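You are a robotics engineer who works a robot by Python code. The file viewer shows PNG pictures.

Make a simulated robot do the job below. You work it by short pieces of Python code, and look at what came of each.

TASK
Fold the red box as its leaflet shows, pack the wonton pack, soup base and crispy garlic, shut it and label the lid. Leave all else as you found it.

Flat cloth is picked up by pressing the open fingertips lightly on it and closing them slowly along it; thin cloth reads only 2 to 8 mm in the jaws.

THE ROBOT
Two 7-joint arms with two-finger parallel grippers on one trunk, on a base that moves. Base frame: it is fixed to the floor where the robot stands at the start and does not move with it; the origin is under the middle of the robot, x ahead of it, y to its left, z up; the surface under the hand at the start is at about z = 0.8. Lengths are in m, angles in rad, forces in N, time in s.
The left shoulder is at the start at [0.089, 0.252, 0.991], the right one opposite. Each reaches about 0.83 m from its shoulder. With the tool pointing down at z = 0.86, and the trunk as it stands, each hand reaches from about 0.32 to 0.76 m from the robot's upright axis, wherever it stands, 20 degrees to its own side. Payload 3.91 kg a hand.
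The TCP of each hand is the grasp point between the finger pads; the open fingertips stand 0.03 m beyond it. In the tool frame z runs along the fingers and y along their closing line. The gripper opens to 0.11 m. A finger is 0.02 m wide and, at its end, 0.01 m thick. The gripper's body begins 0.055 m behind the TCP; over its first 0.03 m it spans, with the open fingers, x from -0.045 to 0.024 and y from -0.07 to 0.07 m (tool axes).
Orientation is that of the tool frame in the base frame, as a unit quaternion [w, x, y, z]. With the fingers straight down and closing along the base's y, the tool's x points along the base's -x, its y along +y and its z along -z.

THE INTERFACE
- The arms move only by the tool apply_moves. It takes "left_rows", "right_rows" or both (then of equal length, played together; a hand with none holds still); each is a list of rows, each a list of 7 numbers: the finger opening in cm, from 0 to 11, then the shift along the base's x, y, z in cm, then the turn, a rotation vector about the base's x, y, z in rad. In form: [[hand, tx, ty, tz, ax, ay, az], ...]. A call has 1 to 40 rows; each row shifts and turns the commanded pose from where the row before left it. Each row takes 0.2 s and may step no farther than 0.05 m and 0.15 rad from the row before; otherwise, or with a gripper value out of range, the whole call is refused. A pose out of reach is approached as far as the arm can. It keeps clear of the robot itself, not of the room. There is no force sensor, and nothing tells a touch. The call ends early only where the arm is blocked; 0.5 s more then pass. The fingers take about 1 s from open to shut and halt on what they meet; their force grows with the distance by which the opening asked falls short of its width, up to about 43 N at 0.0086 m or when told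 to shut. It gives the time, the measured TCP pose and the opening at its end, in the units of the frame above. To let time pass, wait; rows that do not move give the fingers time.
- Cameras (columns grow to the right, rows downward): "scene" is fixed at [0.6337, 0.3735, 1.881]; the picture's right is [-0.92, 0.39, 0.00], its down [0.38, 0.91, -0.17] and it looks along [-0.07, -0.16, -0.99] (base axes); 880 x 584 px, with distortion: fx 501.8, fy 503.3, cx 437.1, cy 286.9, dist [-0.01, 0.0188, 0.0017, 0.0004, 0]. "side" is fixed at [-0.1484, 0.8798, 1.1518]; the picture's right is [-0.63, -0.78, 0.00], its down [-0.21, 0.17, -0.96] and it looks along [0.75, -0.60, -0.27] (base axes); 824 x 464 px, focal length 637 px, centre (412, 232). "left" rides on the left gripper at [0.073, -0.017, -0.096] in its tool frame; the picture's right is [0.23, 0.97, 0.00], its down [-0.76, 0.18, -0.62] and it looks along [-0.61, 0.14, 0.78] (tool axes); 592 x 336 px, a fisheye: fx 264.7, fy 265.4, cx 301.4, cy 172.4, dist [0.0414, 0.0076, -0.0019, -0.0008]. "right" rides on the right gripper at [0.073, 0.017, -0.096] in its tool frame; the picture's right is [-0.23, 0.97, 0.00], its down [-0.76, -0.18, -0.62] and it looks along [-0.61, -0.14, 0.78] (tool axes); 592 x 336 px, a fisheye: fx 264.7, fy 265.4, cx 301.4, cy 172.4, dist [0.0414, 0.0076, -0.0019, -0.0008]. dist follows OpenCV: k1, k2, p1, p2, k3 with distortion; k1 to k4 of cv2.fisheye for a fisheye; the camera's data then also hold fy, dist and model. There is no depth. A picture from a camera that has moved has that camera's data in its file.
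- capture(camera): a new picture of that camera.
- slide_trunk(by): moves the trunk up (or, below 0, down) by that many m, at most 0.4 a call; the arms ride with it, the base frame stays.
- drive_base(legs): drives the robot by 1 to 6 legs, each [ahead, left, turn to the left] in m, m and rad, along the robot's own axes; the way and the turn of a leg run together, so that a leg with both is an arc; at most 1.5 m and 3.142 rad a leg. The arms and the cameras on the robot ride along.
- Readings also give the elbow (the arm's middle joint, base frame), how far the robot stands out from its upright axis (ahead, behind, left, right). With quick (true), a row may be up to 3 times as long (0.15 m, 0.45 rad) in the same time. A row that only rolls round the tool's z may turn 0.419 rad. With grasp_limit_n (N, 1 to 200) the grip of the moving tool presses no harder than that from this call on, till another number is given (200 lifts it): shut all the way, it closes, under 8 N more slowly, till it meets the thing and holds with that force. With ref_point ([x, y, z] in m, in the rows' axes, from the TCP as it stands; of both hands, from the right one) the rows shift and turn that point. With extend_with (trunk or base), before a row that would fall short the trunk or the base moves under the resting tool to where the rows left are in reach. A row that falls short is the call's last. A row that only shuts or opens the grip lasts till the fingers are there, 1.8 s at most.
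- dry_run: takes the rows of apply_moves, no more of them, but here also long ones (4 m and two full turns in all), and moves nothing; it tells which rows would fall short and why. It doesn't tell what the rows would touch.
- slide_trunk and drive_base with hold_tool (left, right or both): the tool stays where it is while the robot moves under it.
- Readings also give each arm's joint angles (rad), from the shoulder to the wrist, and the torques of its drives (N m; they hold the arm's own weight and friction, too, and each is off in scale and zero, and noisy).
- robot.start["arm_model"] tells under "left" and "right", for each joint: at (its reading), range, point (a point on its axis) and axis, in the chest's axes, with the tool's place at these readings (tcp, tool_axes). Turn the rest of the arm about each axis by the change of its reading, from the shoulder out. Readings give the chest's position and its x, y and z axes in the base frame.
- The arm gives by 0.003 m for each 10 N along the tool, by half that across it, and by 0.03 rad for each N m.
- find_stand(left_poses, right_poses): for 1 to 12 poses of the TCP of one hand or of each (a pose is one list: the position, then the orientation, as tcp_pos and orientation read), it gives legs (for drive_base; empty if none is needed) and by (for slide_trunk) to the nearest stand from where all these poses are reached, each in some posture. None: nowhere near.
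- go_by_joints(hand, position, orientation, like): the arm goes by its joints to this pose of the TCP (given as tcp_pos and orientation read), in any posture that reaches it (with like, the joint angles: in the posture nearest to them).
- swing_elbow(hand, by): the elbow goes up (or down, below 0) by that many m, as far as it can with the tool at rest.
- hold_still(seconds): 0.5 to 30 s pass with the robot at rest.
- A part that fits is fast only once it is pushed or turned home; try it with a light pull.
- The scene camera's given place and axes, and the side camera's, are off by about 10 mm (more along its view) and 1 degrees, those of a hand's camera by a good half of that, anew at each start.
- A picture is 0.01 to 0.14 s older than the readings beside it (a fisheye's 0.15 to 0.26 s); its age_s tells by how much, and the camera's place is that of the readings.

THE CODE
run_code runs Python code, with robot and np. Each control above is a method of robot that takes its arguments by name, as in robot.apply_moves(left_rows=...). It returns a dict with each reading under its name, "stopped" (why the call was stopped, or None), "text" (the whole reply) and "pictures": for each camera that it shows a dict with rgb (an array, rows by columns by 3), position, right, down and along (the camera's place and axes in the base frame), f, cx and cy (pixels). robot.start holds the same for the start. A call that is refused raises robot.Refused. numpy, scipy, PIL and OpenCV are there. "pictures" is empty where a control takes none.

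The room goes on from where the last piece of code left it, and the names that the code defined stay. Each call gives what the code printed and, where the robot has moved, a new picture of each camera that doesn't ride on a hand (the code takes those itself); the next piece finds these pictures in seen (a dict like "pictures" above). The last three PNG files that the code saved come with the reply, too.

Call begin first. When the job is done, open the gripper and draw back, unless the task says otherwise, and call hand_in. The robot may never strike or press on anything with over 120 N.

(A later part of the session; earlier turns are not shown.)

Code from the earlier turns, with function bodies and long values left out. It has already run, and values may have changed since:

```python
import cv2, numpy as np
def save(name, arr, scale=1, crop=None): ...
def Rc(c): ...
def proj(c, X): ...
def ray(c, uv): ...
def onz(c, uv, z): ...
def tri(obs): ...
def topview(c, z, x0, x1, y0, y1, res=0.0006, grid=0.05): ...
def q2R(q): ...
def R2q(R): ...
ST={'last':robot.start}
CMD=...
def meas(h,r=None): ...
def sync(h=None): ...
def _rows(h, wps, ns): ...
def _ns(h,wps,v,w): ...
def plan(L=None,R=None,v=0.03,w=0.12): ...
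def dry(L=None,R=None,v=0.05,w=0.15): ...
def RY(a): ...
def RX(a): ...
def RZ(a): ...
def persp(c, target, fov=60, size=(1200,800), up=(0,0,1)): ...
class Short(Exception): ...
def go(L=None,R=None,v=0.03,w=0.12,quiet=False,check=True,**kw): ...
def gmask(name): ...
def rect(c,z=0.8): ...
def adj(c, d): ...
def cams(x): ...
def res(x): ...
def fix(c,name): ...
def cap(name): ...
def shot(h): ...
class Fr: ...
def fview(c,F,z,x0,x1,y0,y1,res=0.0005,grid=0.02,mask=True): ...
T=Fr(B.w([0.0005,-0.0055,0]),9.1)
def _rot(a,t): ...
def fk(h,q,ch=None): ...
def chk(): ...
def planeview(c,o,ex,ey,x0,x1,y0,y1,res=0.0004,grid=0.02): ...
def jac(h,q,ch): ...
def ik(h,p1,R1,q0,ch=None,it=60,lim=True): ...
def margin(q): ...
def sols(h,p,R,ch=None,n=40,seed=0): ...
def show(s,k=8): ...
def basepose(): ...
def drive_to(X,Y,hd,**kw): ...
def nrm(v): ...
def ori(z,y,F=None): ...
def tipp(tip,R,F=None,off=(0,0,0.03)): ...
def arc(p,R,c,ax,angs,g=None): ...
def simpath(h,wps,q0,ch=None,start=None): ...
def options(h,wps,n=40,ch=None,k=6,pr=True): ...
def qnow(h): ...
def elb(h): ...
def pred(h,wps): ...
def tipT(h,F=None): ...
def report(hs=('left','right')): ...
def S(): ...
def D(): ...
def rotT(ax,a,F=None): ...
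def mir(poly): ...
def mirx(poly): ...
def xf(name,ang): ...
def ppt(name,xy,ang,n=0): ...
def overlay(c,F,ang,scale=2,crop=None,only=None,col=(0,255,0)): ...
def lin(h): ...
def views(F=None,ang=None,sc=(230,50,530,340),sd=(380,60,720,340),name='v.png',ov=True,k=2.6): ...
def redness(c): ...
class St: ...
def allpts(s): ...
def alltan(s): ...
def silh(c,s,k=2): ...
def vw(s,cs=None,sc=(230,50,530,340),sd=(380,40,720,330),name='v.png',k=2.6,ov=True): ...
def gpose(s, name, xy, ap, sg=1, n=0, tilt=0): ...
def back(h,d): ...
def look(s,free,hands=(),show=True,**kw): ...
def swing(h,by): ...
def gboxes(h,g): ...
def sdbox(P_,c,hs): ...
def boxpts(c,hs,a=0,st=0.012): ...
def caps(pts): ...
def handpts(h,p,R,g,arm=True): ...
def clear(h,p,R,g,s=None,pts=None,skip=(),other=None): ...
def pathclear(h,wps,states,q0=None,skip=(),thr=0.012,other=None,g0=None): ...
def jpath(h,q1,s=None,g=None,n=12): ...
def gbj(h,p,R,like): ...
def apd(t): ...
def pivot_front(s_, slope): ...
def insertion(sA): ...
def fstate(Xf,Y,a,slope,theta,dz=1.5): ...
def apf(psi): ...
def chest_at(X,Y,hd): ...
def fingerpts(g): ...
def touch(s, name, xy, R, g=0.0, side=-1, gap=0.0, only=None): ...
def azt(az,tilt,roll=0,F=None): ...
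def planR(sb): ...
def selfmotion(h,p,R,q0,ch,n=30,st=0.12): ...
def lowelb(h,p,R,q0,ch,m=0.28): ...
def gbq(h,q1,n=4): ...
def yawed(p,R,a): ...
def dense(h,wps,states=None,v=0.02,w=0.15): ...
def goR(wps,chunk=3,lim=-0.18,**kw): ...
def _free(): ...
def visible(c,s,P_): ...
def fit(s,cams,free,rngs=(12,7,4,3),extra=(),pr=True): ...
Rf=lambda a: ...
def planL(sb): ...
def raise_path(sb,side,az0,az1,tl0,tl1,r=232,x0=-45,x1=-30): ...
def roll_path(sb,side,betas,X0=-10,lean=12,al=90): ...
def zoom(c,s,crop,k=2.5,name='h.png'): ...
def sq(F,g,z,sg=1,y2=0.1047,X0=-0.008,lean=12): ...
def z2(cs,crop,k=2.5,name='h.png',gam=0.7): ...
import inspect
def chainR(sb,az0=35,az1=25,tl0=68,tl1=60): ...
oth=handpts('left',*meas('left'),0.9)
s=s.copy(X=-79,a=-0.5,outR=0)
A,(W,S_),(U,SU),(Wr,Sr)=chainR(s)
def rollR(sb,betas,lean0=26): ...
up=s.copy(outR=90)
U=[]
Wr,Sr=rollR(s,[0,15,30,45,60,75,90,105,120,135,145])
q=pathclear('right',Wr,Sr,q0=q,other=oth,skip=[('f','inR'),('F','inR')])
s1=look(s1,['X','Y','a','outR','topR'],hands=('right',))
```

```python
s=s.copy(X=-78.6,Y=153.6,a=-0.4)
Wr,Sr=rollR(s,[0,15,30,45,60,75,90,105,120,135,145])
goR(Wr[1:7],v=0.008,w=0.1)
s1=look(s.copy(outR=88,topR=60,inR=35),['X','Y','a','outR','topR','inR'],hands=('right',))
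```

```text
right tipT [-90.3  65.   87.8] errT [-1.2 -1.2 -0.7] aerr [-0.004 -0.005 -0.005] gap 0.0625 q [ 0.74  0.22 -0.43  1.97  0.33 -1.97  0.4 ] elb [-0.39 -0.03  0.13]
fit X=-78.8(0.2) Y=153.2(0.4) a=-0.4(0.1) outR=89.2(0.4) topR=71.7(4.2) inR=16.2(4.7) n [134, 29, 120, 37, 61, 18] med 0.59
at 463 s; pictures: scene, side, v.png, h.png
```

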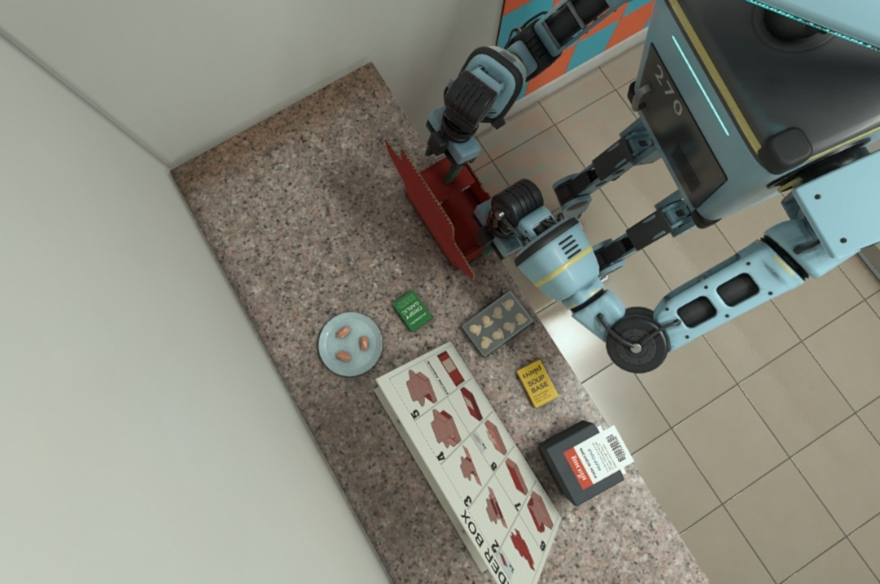

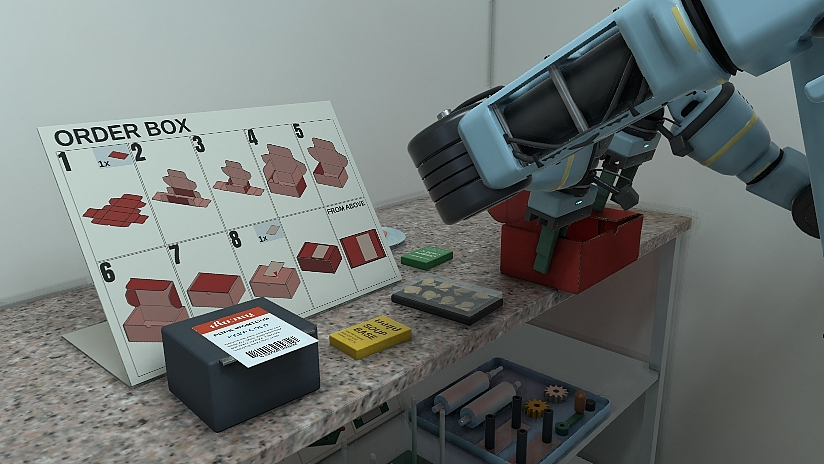

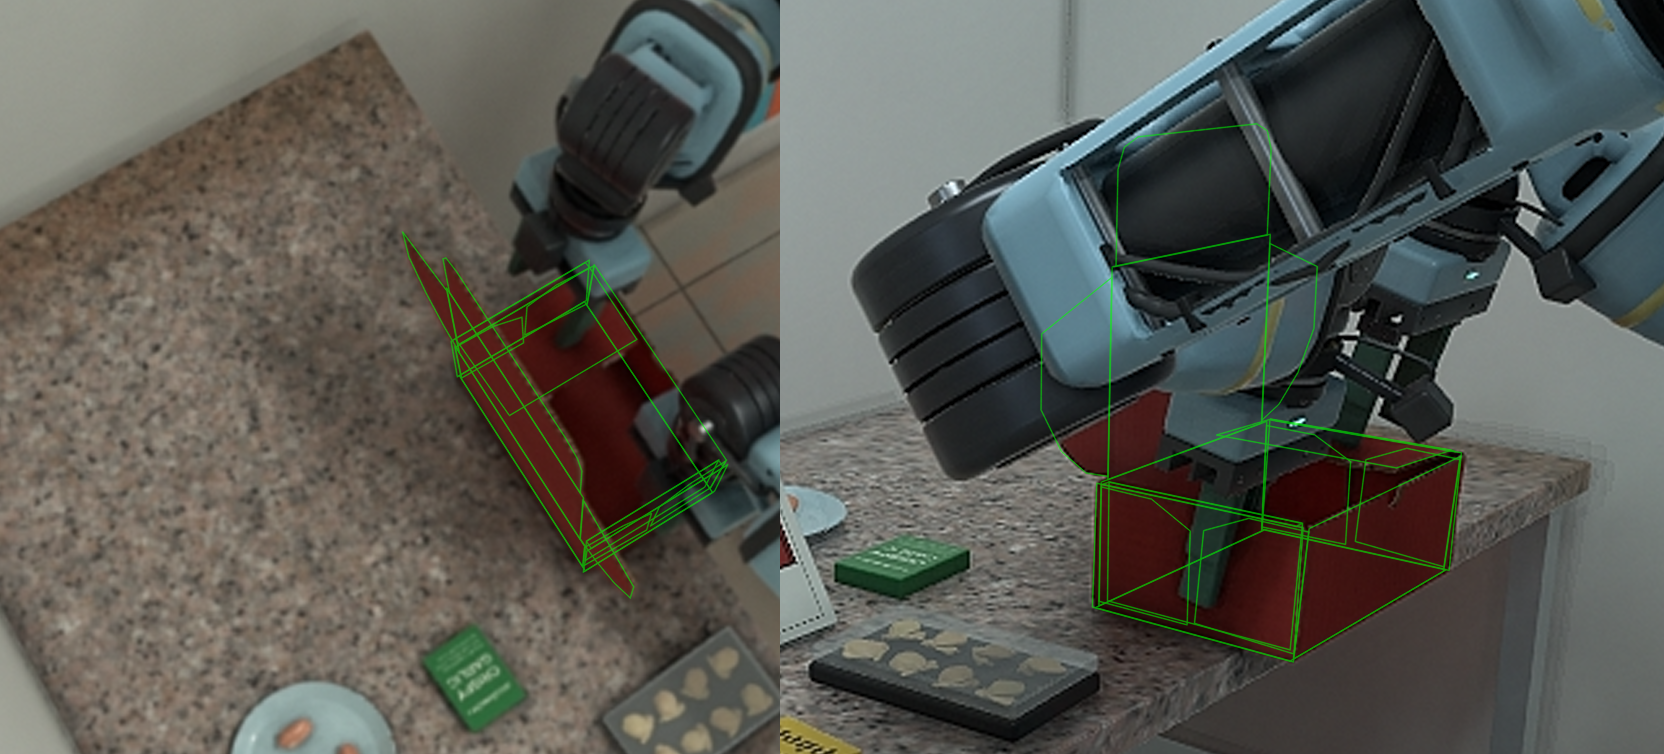

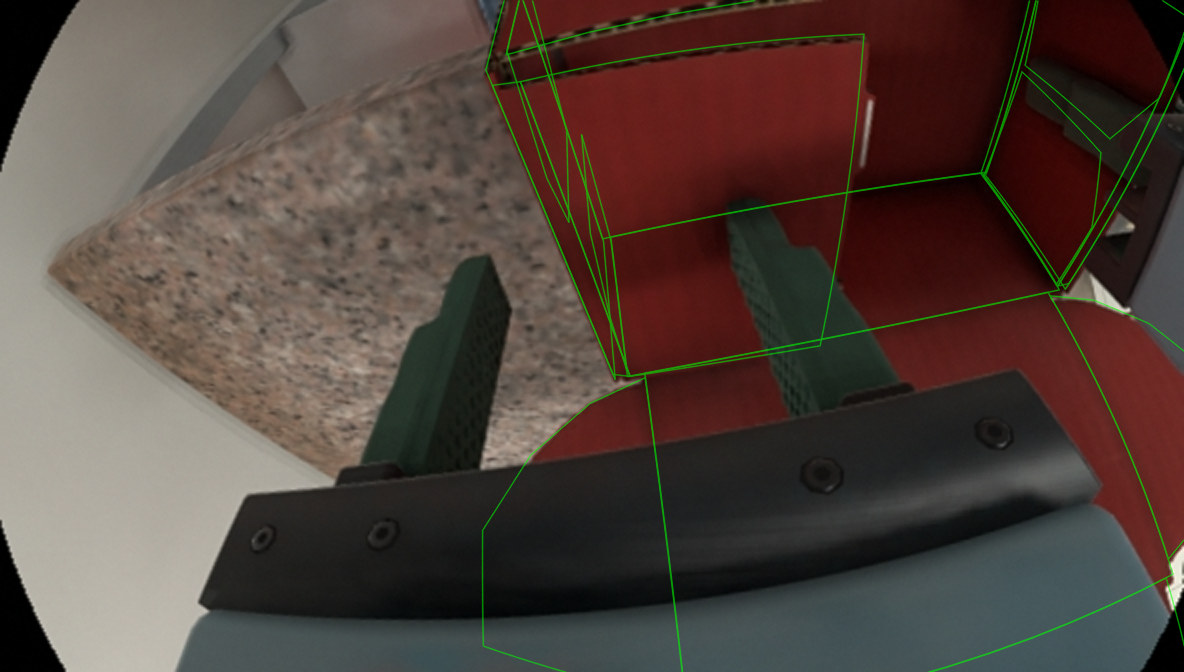

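```python
def rollR2(sb,bd):
    Fb=sb.F; Ws=[];Ss=[]
    for b,d in bd:
        R=azt(0,float(np.interp(b,[0,30,120],[26,26,12])),0,Fb)
        x=sb.copy(outR=90,topR=min(90,b*0.7),inR=b-min(90,b*0.7)); c=np.interp(b,[0,95,112,135,180],[0.016,0.014,0.006,0.001,0.0]); g=3.0
        for _ in range(4):
            p,_R=touch(x,'inR',(-10,-(188+d)),R,g,only=1); y1=-Fb.l(p)[1]-g/200; g=float(np.clip((0.1045+c-y1)*100,0,11))
        p,_R=touch(x,'inR',(-10,-(188+d)),R,g,only=1); Ws.append((p,R,g)); Ss.append(x)
    return Ws,Ss
s=s.copy(X=-78.7,Y=153.4,a=-0.4)
Wr,Sr=rollR2(s,[(100,52),(110,57),(120,61),(130,64),(140,65),(150,65)])
for w in Wr: print(np.round(s.F.l(w[0]+w[1].apply([0,0,0.03]))*1000,1),round(w[2],2))
swing('right',0.02)
q=pathclear('right',Wr,Sr,other=oth,skip=[('f','inR'),('F','inR')])
goR(Wr,v=0.006,w=0.1)
s1=look(Sr[-1],['X','Y','a','outR','inR'],hands=('right',))
```

```text
[-10.  -82.8  77.3] 6.68
[-10.  -78.6  66.3] 6.56
[-10.  -77.1  54.4] 6.34
[-10.  -77.3  42.8] 5.86
[-10.  -79.8  33.6] 5.12
[-10.  -83.9  26.3] 4.25
right tipT [-90.1  65.   87.8] errT [-1.  -1.2 -0.7] aerr [-0.004 -0.005 -0.005] gap 0.0628 q [ 0.8   0.33 -0.54  1.97  0.46 -1.92  0.52] elb [-0.38 -0.07  0.14]
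right margin 0.09 qend [ 0.76  0.32 -0.58  1.81  0.44 -1.81  0.49] elb [-0.39 -0.06  0.14] minY -0.06 | close: F-/topR 2@5, F-/outR 2@5, f-/outR 2@5, f-/earFR 3@5, F-/earFR 3@5, f-/topR 6@2, f-/earBR 8@5
right tipT [-90.   68.9  26.3] errT [-0.7 -0.8  0. ] aerr [ 0.002  0.    -0.003] gap 0.0402 q [ 0.77  0.33 -0.59  1.82  0.45 -1.81  0.5 ] elb [-0.39 -0.06  0.14]
fit X=-79.4(0.2) Y=153.3(0.5) a=-0.6(0.1) outR=89.9(0.5) inR=61.3(0.7) n [121, 27, 104, 19, 31, 2] med 0.58
at 467 s; pictures: scene, side, v.png, h.png
```

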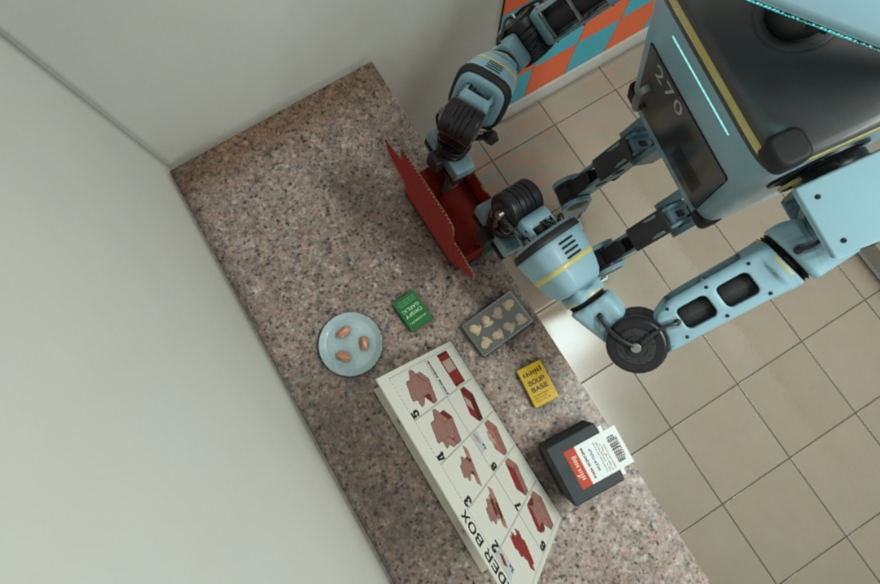

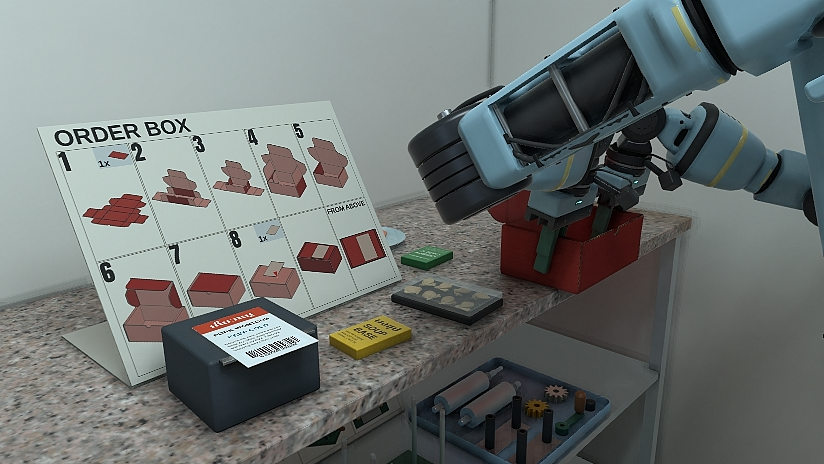

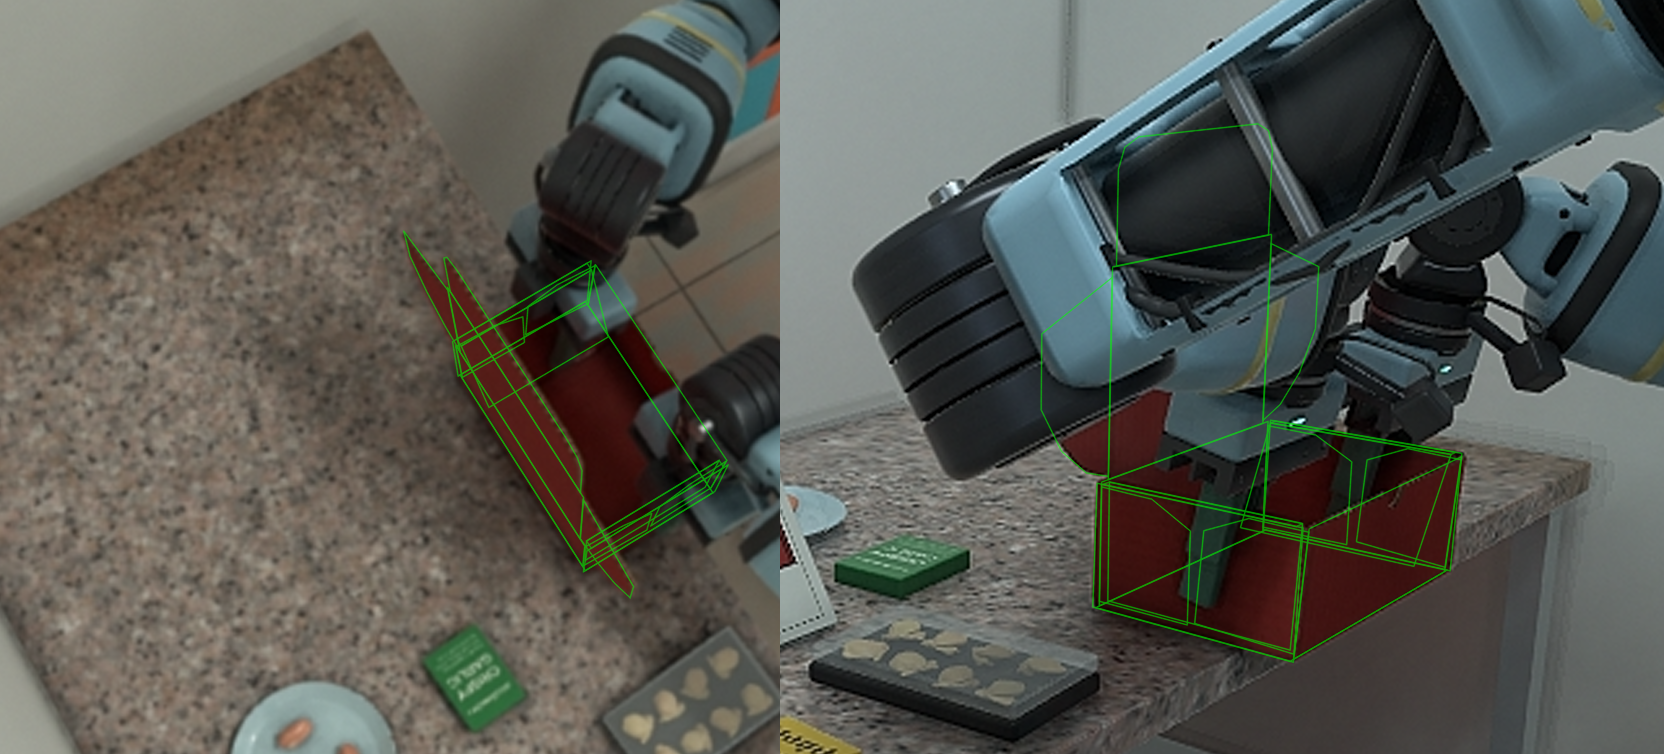

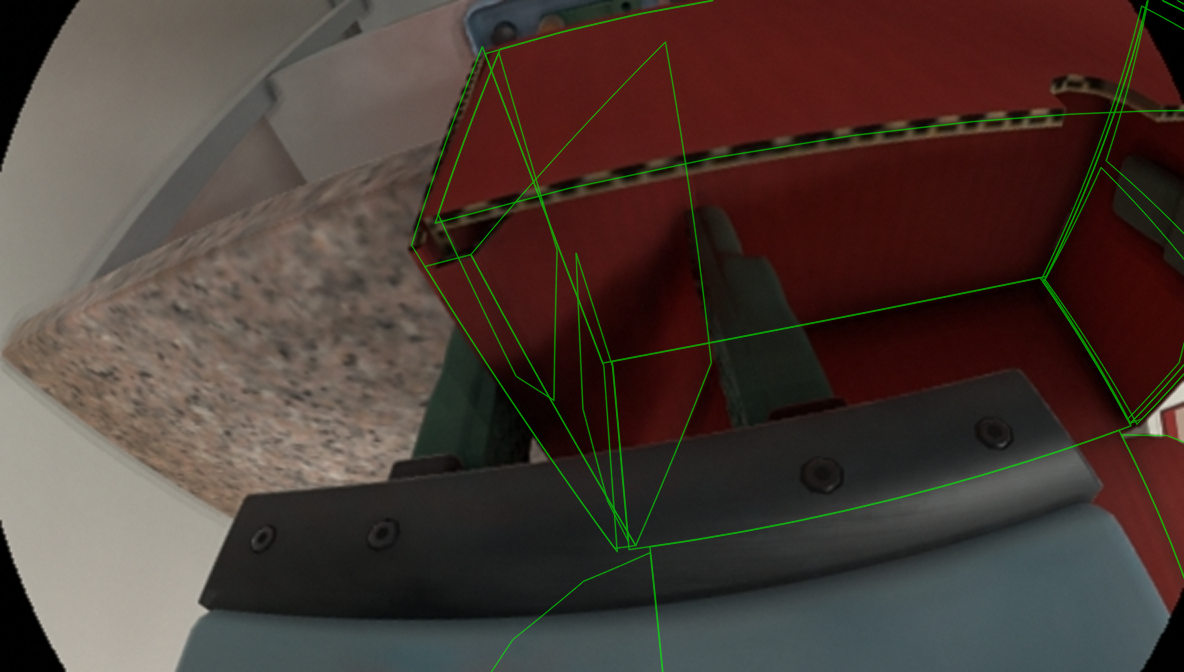

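```python
F=s.F
for g,z in ((3.4,0.023),(2.8,0.0215),(2.2,0.0215),(1.6,0.022),(1.1,0.0225),(0.6,0.023)):
    go(R=[sq(F,g,z,sg=-1,X0=-0.010)],v=0.002,quiet=True,grasp_limit_n=25); ST['last']=robot.hold_still(seconds=0.5)
    print(g,end=' '); report(['right'])
    if ST['last']['right_finger_gap']*100-g>0.6: break
c=cap('right'); z2([c],(150,0,450,260),k=4)
```

```text
3.4 right tipT [-88.6  65.5  22.4] errT [ 0.8 -0.4 -0.6] aerr [0.006 0.002 0.002] gap 0.034 q [ 0.76  0.34 -0.58  1.81  0.46 -1.8   0.49] elb [-0.39 -0.07  0.14]
2.8 right tipT [-89.7  63.1  22.2] errT [-0.6  0.1  0.6] aerr [ 0.009 -0.008  0.002] gap 0.0289 q [ 0.76  0.34 -0.58  1.82  0.46 -1.79  0.49] elb [-0.4  -0.07  0.14]
2.2 right tipT [-89.5  61.6  22.9] errT [-0.3  1.3  1.3] aerr [ 0.02  -0.005  0.001] gap 0.0251 q [ 0.75  0.35 -0.56  1.82  0.47 -1.78  0.49] elb [-0.4  -0.07  0.14]
1.6 right tipT [-88.9  57.9  22.4] errT [0.4 0.4 0.4] aerr [ 0.025  0.    -0.002] gap 0.0202 q [ 0.76  0.35 -0.56  1.81  0.48 -1.78  0.48] elb [-0.4  -0.07  0.14]
1.1 right tipT [-88.4  56.2  22.4] errT [ 0.9  1.2 -0.1] aerr [ 0.024 -0.002 -0.002] gap 0.0158 q [ 0.75  0.35 -0.56  1.82  0.48 -1.78  0.48] elb [-0.4  -0.07  0.14]
0.6 right tipT [-88.4  54.1  23.6] errT [0.9 0.4 0.5] aerr [ 0.006 -0.004  0.002] gap 0.0091 q [ 0.76  0.36 -0.56  1.82  0.47 -1.79  0.48] elb [-0.4  -0.08  0.14]
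at 476 s; pictures: scene, side, h.png
```

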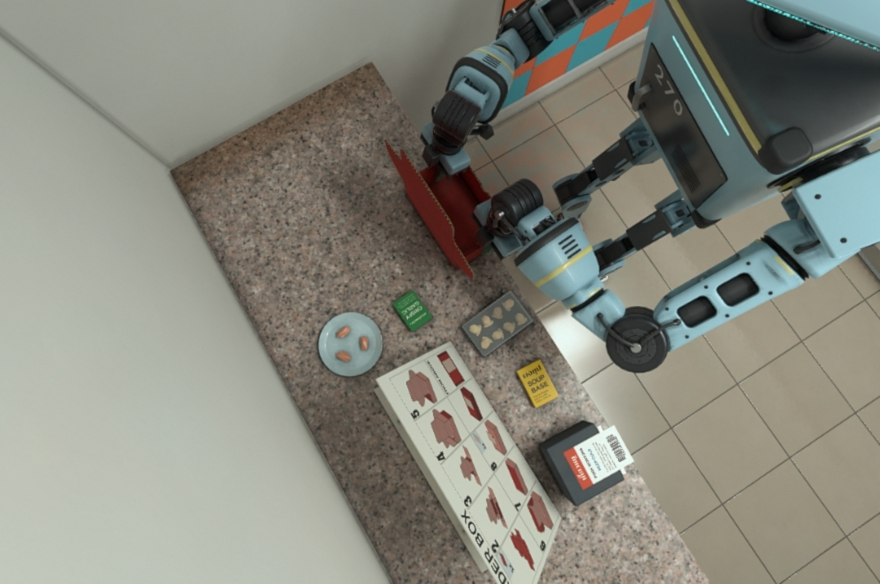

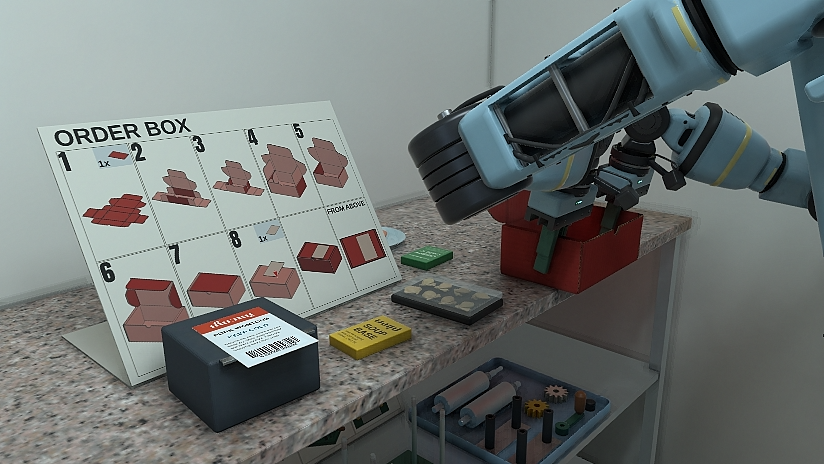

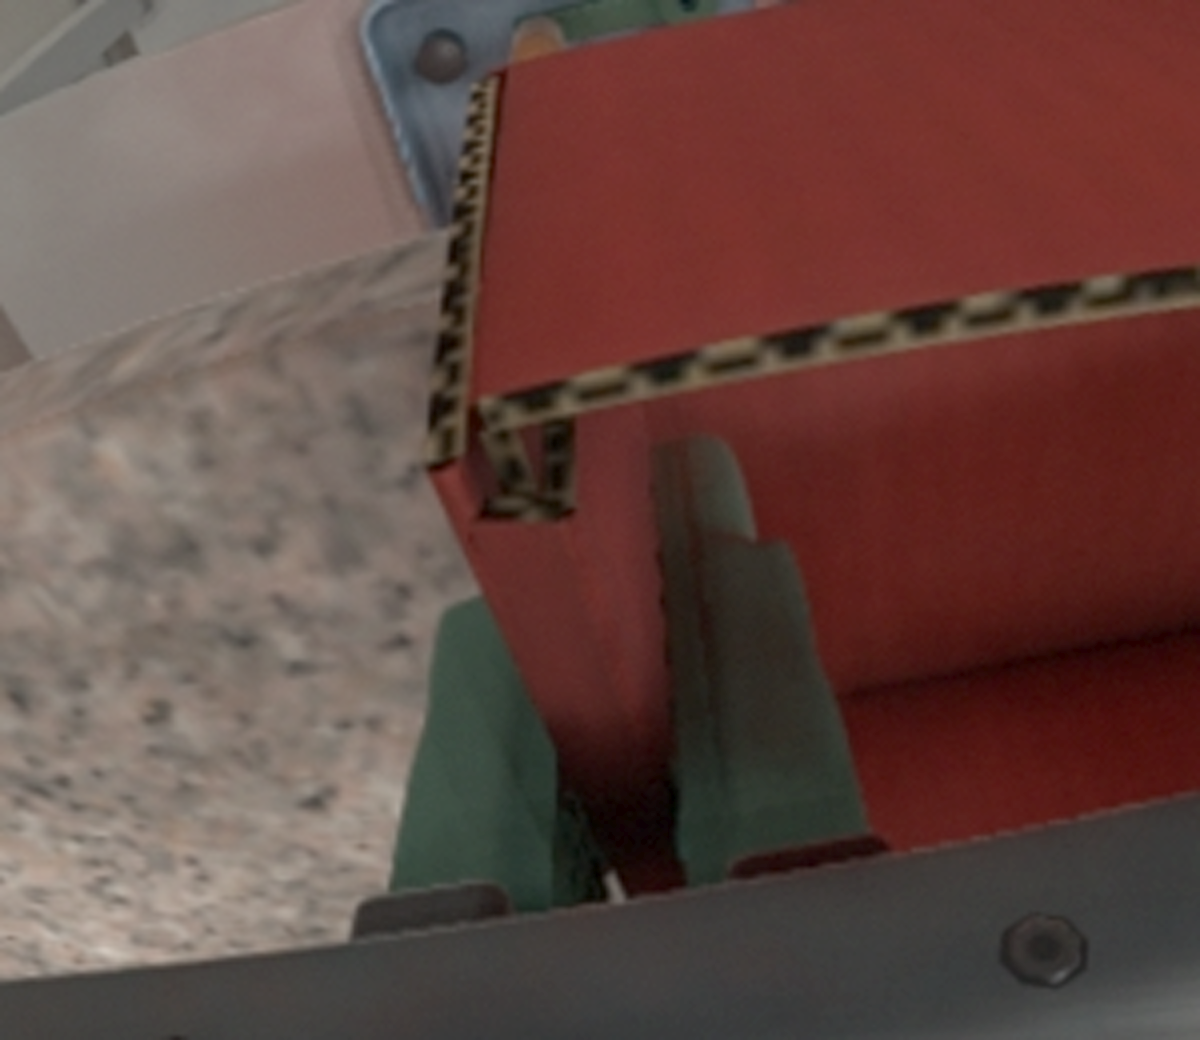

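```python
go(R=[sq(F,0.2,0.0205,sg=-1,X0=-0.010)],v=0.002,quiet=True); cs=[shot('right')]
p,R,_=sq(F,0.2,0.0215,sg=-1,X0=-0.010)
go(R=[(p,R,1.6)],v=0.002,quiet=True); cs.append(shot('right'))
go(R=[(p,R,4.0)],v=0.002,grasp_limit_n=200); cs.append(shot('right'))
z2(cs,(200,0,400,260),k=3)
```

```text
right tipT [-89.2  52.5  18.9] errT [ 0.2 -1.  -2.6] aerr [-0.004  0.001  0.003] gap 0.0398 q [ 0.76  0.36 -0.57  1.81  0.47 -1.79  0.48] elb [-0.4  -0.07  0.14]
at 479 s; pictures: scene, side, h.png
```

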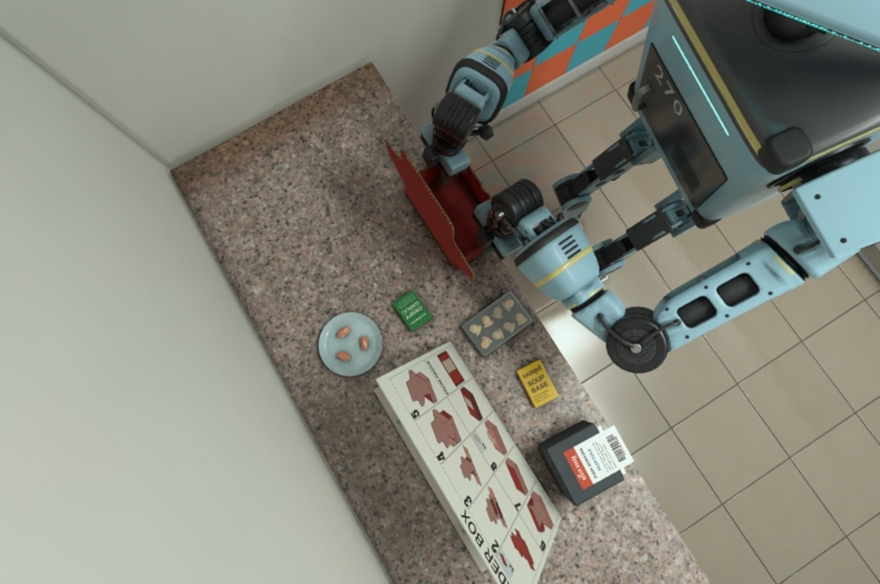

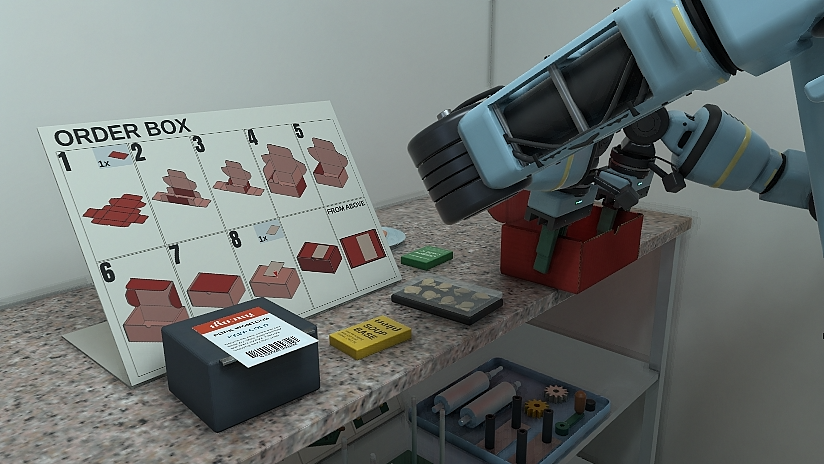

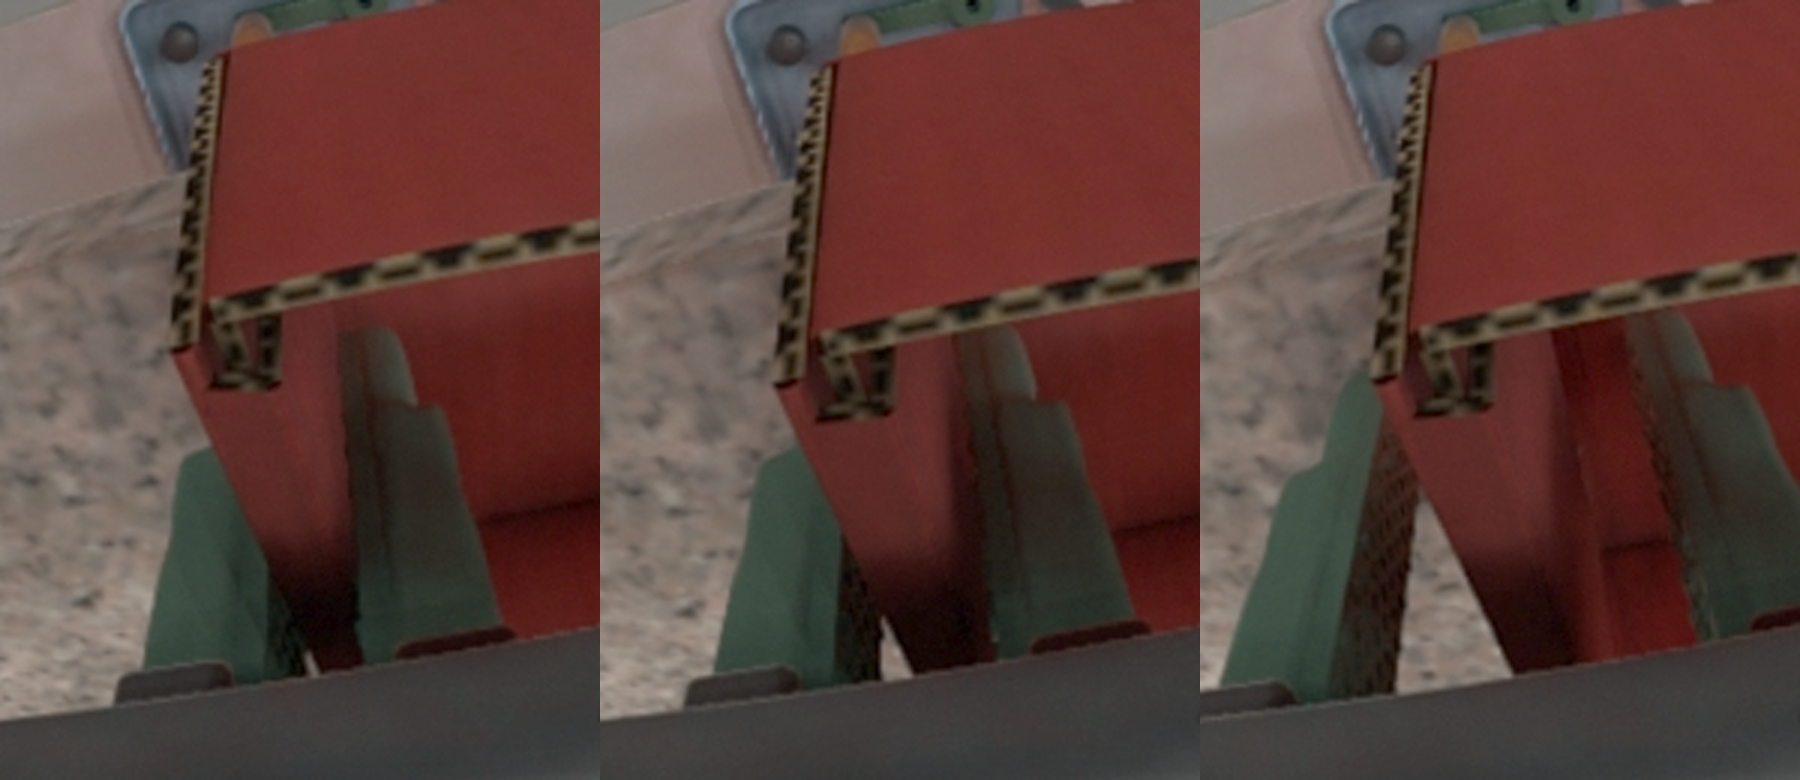

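```python
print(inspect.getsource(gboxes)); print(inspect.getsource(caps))
s=s.copy(outR=90,topR=90,inR=90)
p,R=CMD['right']['p'].copy(),CMD['right']['R']
R2=azt(0,30,0,s.F)
goR([(p-R.apply([0,0,0.075]),R,4.0),(tipp([-0.10,-0.17,0.12],R2,s.F),R2,4.0)],v=0.025)
s=look(s,['X','Y','a','front','back','lid'],hands=('right',))
```

```text
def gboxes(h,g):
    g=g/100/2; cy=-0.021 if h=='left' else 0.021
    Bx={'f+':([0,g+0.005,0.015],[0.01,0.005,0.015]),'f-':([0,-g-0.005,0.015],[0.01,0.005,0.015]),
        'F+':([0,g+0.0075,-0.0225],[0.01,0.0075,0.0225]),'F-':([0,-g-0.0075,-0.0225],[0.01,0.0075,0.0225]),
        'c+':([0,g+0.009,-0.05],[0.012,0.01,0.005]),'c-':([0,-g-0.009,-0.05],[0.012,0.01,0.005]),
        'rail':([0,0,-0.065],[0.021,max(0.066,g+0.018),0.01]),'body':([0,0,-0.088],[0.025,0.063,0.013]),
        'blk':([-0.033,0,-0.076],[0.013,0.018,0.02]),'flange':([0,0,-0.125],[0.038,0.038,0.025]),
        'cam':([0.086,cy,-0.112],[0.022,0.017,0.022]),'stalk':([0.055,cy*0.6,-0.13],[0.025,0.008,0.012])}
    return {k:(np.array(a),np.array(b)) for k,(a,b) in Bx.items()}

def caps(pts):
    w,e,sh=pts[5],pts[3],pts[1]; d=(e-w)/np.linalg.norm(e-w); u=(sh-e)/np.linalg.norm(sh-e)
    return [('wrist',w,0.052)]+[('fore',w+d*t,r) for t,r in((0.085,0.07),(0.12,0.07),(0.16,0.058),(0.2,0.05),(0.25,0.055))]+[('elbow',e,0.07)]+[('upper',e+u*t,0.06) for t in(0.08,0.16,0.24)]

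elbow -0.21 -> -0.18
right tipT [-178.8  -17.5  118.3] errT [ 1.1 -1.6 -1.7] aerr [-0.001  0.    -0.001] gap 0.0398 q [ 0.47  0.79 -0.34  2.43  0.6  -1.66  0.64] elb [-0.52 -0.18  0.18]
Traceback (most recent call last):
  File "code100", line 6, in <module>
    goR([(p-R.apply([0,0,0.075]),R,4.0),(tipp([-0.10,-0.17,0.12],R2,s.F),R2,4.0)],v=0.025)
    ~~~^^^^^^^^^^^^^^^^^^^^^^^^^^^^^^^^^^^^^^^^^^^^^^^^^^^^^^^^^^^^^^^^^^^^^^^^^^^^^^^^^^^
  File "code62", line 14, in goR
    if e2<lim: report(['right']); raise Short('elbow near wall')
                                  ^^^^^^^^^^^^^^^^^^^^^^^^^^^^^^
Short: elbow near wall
at 482 s; pictures: scene, side
```

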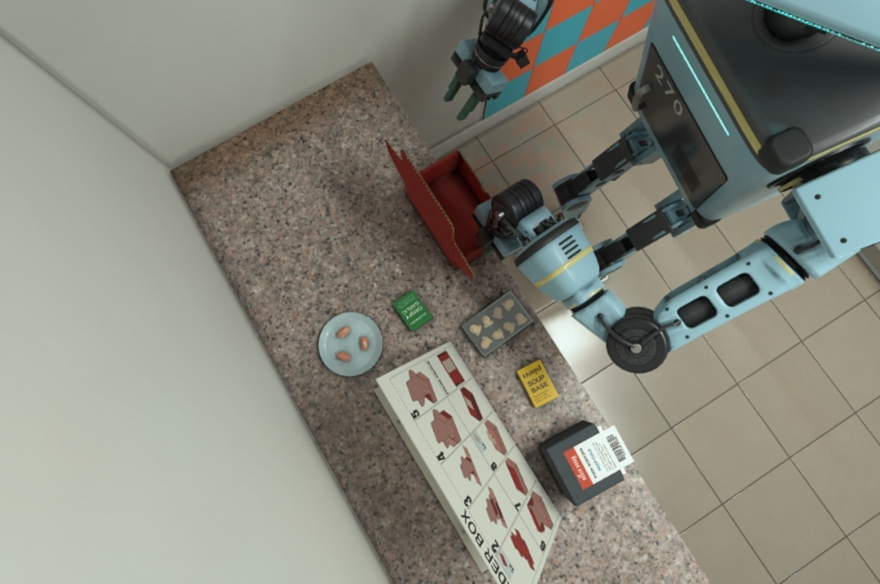

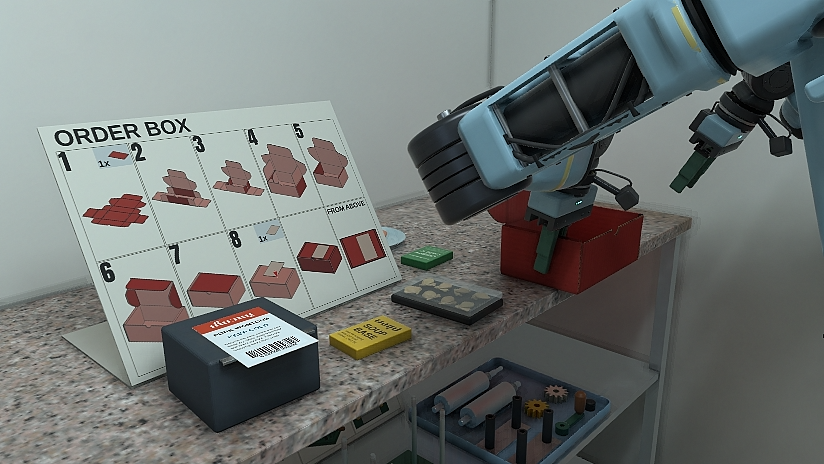

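```python
swing('right',-0.06)
p,R=CMD['left']['p'].copy(),CMD['left']['R']
wp=[(p+T.R.apply([0.045,-0.035,0.0]),R,0)]
pathclear('left',wp,None)
go(L=wp,v=0.012)
s=look(s.copy(X=s.d['X']+45,Y=s.d['Y']-35),['X','Y','a','front','back','lid'],hands=('left','right',))
```

```text
right tipT [-178.7  -17.7  118.8] errT [ 1.2 -1.7 -1.2] aerr [-0.003  0.    -0.001] gap 0.0398 q [ 0.38  0.48 -0.13  2.43  0.45 -1.83  0.34] elb [-0.52 -0.1   0.12]
left margin 0.42 qend [ 1.36  0.13 -1.38  1.41  0.84 -1.55  1.39] elb [-0.17  0.52  0.25] minY 0.52 | close: 
left tipT [-41.6 217.8  28.9] errT [-0.8 -0.5  1.3] aerr [-0.    -0.006  0.001] gap 0.0091 q [ 1.35  0.13 -1.38  1.42  0.82 -1.56  1.39] elb [-0.16  0.51  0.25]
fit X=-34.4(0.2) Y=117.3(0.2) a=-0.7(0.1) front=87.6(0.4) back=88.9(0.4) lid=0.1(0.6) n [146, 26, 117, 26, 16, 1, 101, 22] med 0.55
at 485 s; pictures: scene, side, v.png, h.png
```

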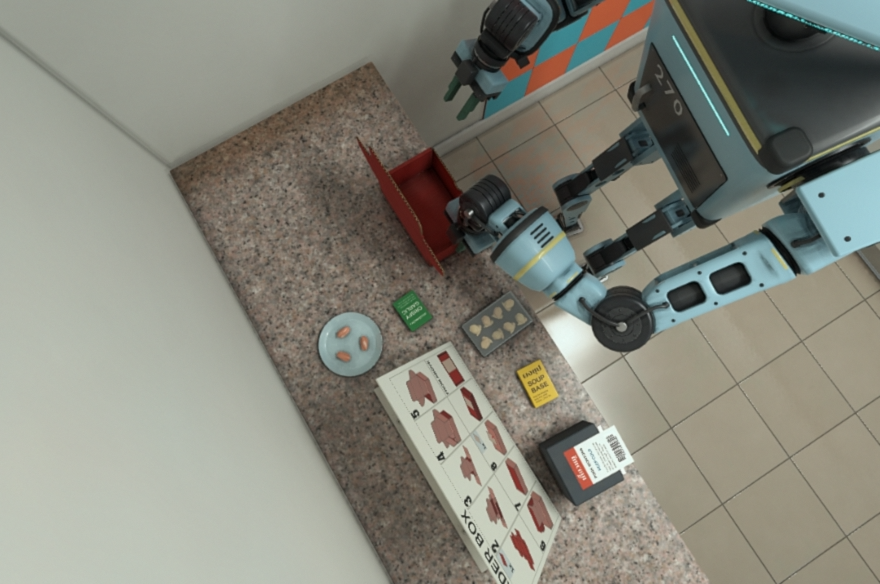

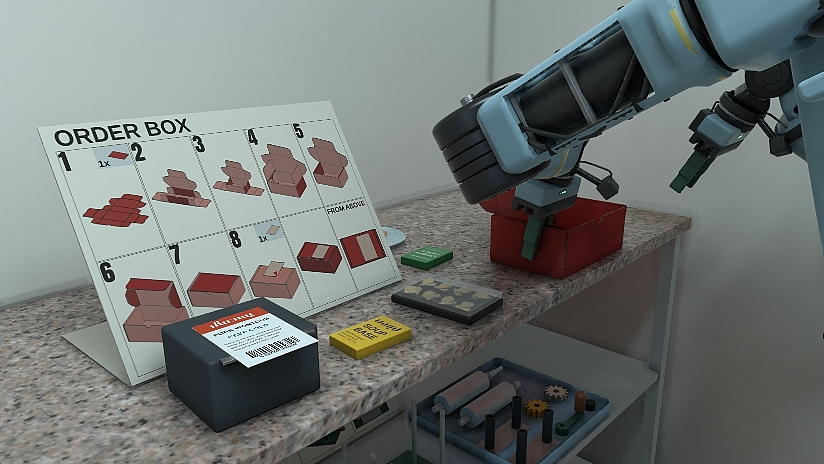

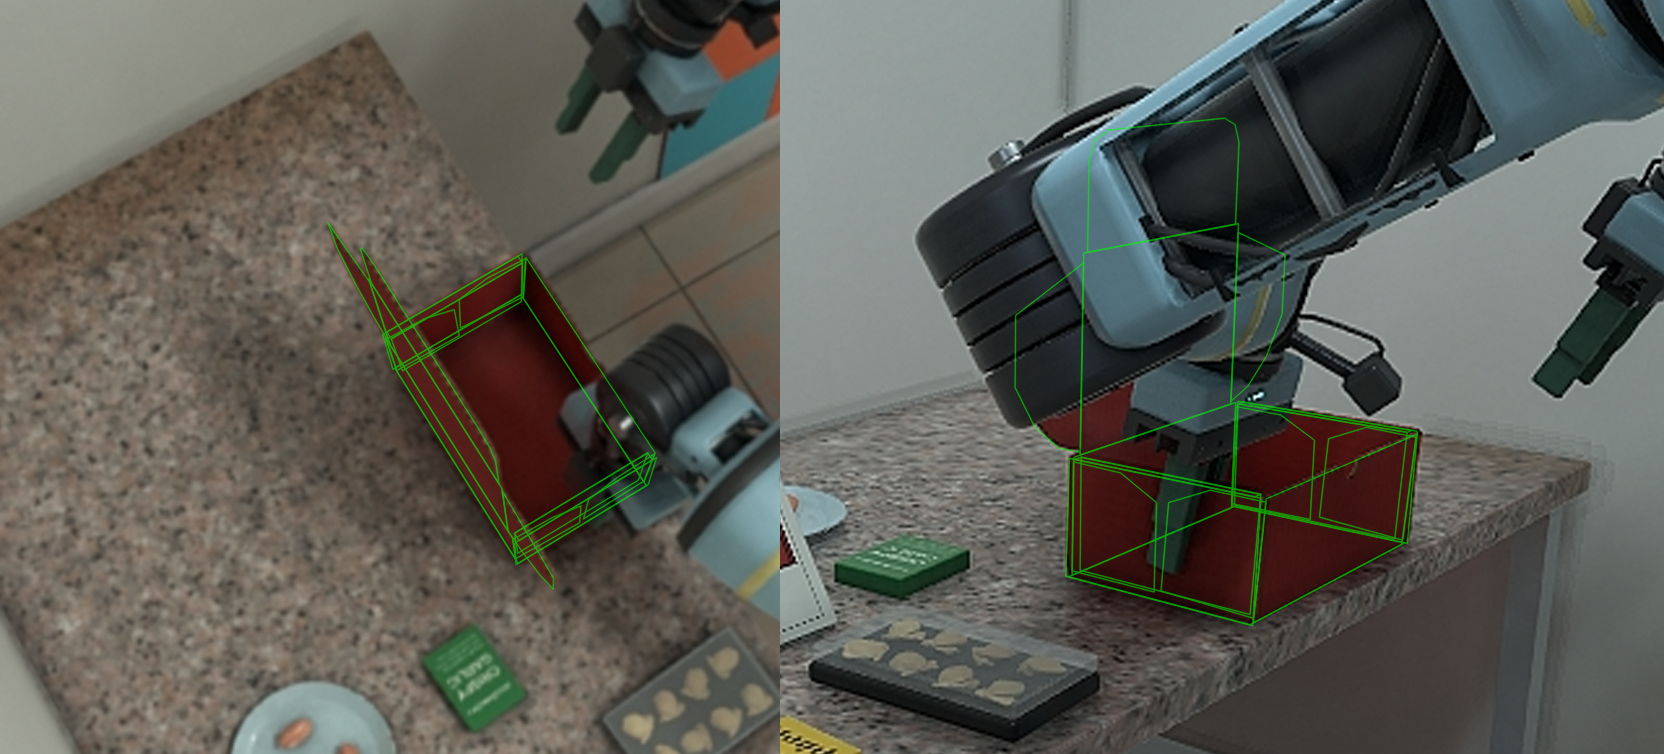

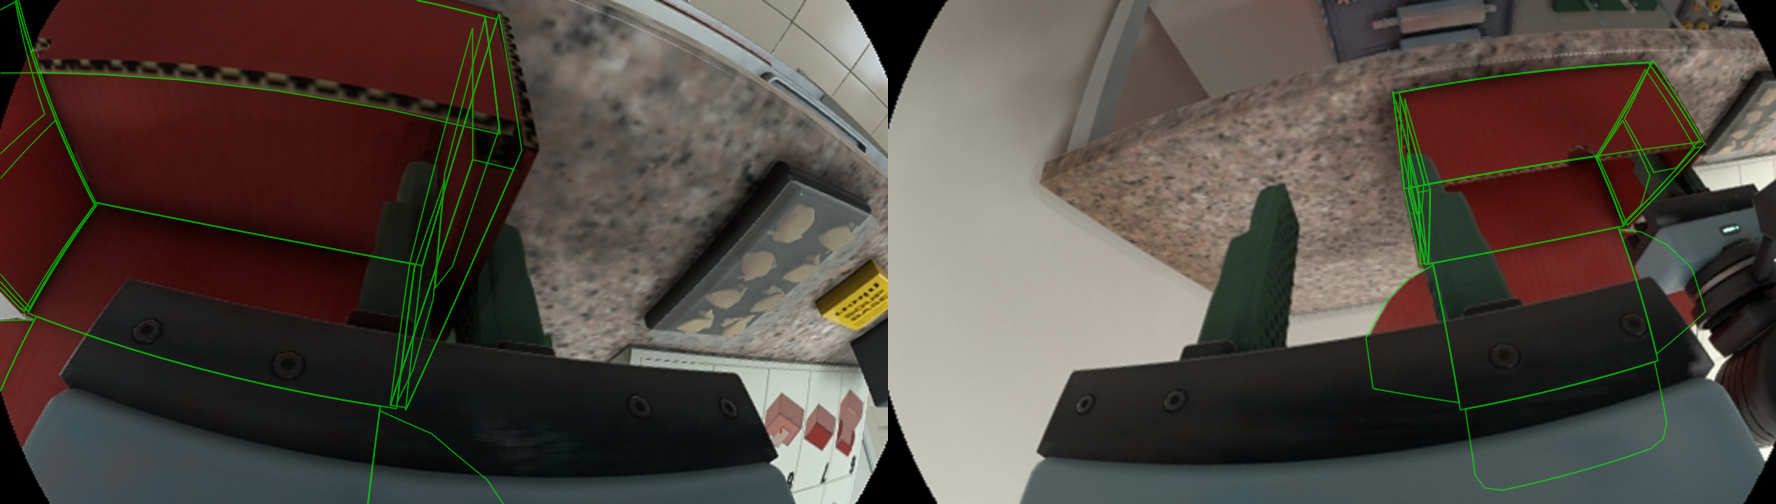

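```python
p,R=CMD['left']['p'].copy(),CMD['left']['R']
go(L=[(p,R,3.0)],quiet=True)
Rw=azt(0,15,0)
wp=[(p-R.apply([0,0,0.08]),R,3.0),(tipp([-0.04,0.407,0.10],Rw),Rw,11)]
pathclear('left',*dense('left',wp,s))
go(L=wp[:1],v=0.025,quiet=True)
c0=shot('left')
go(L=wp[1:],v=0.03)
c1=shot('left'); cs=cap('scene'); cd=cap('side')
save('a.png',np.hstack([cv2.resize(c['rgb'],None,fx=1.6,fy=1.6,interpolation=cv2.INTER_CUBIC) for c in (c0,c1)]))
save('b.png',np.hstack([fview(c,T,0.028,-0.12,0.07,0.33,0.49,res=0.00025,grid=0.01) for c in (c1,cs,cd)]))
```

```text
left margin 0.27 qend [ 1.35  0.7  -1.24  1.99  0.94 -1.64  1.33] elb [-0.19  0.7   0.28] minY 0.52 | close: f-/inL 10@0, f-/topL 10@1, F-/topL 10@0, F-/inL 10@0
left tipT [-40.4 411.   99.6] errT [-0.5  4.3 -0.4] aerr [-0.01  -0.005  0.004] gap 0.1101 q [ 1.35  0.72 -1.24  2.    0.94 -1.63  1.34] elb [-0.19  0.71  0.28]
at 490 s; pictures: scene, side, a.png, b.png
```

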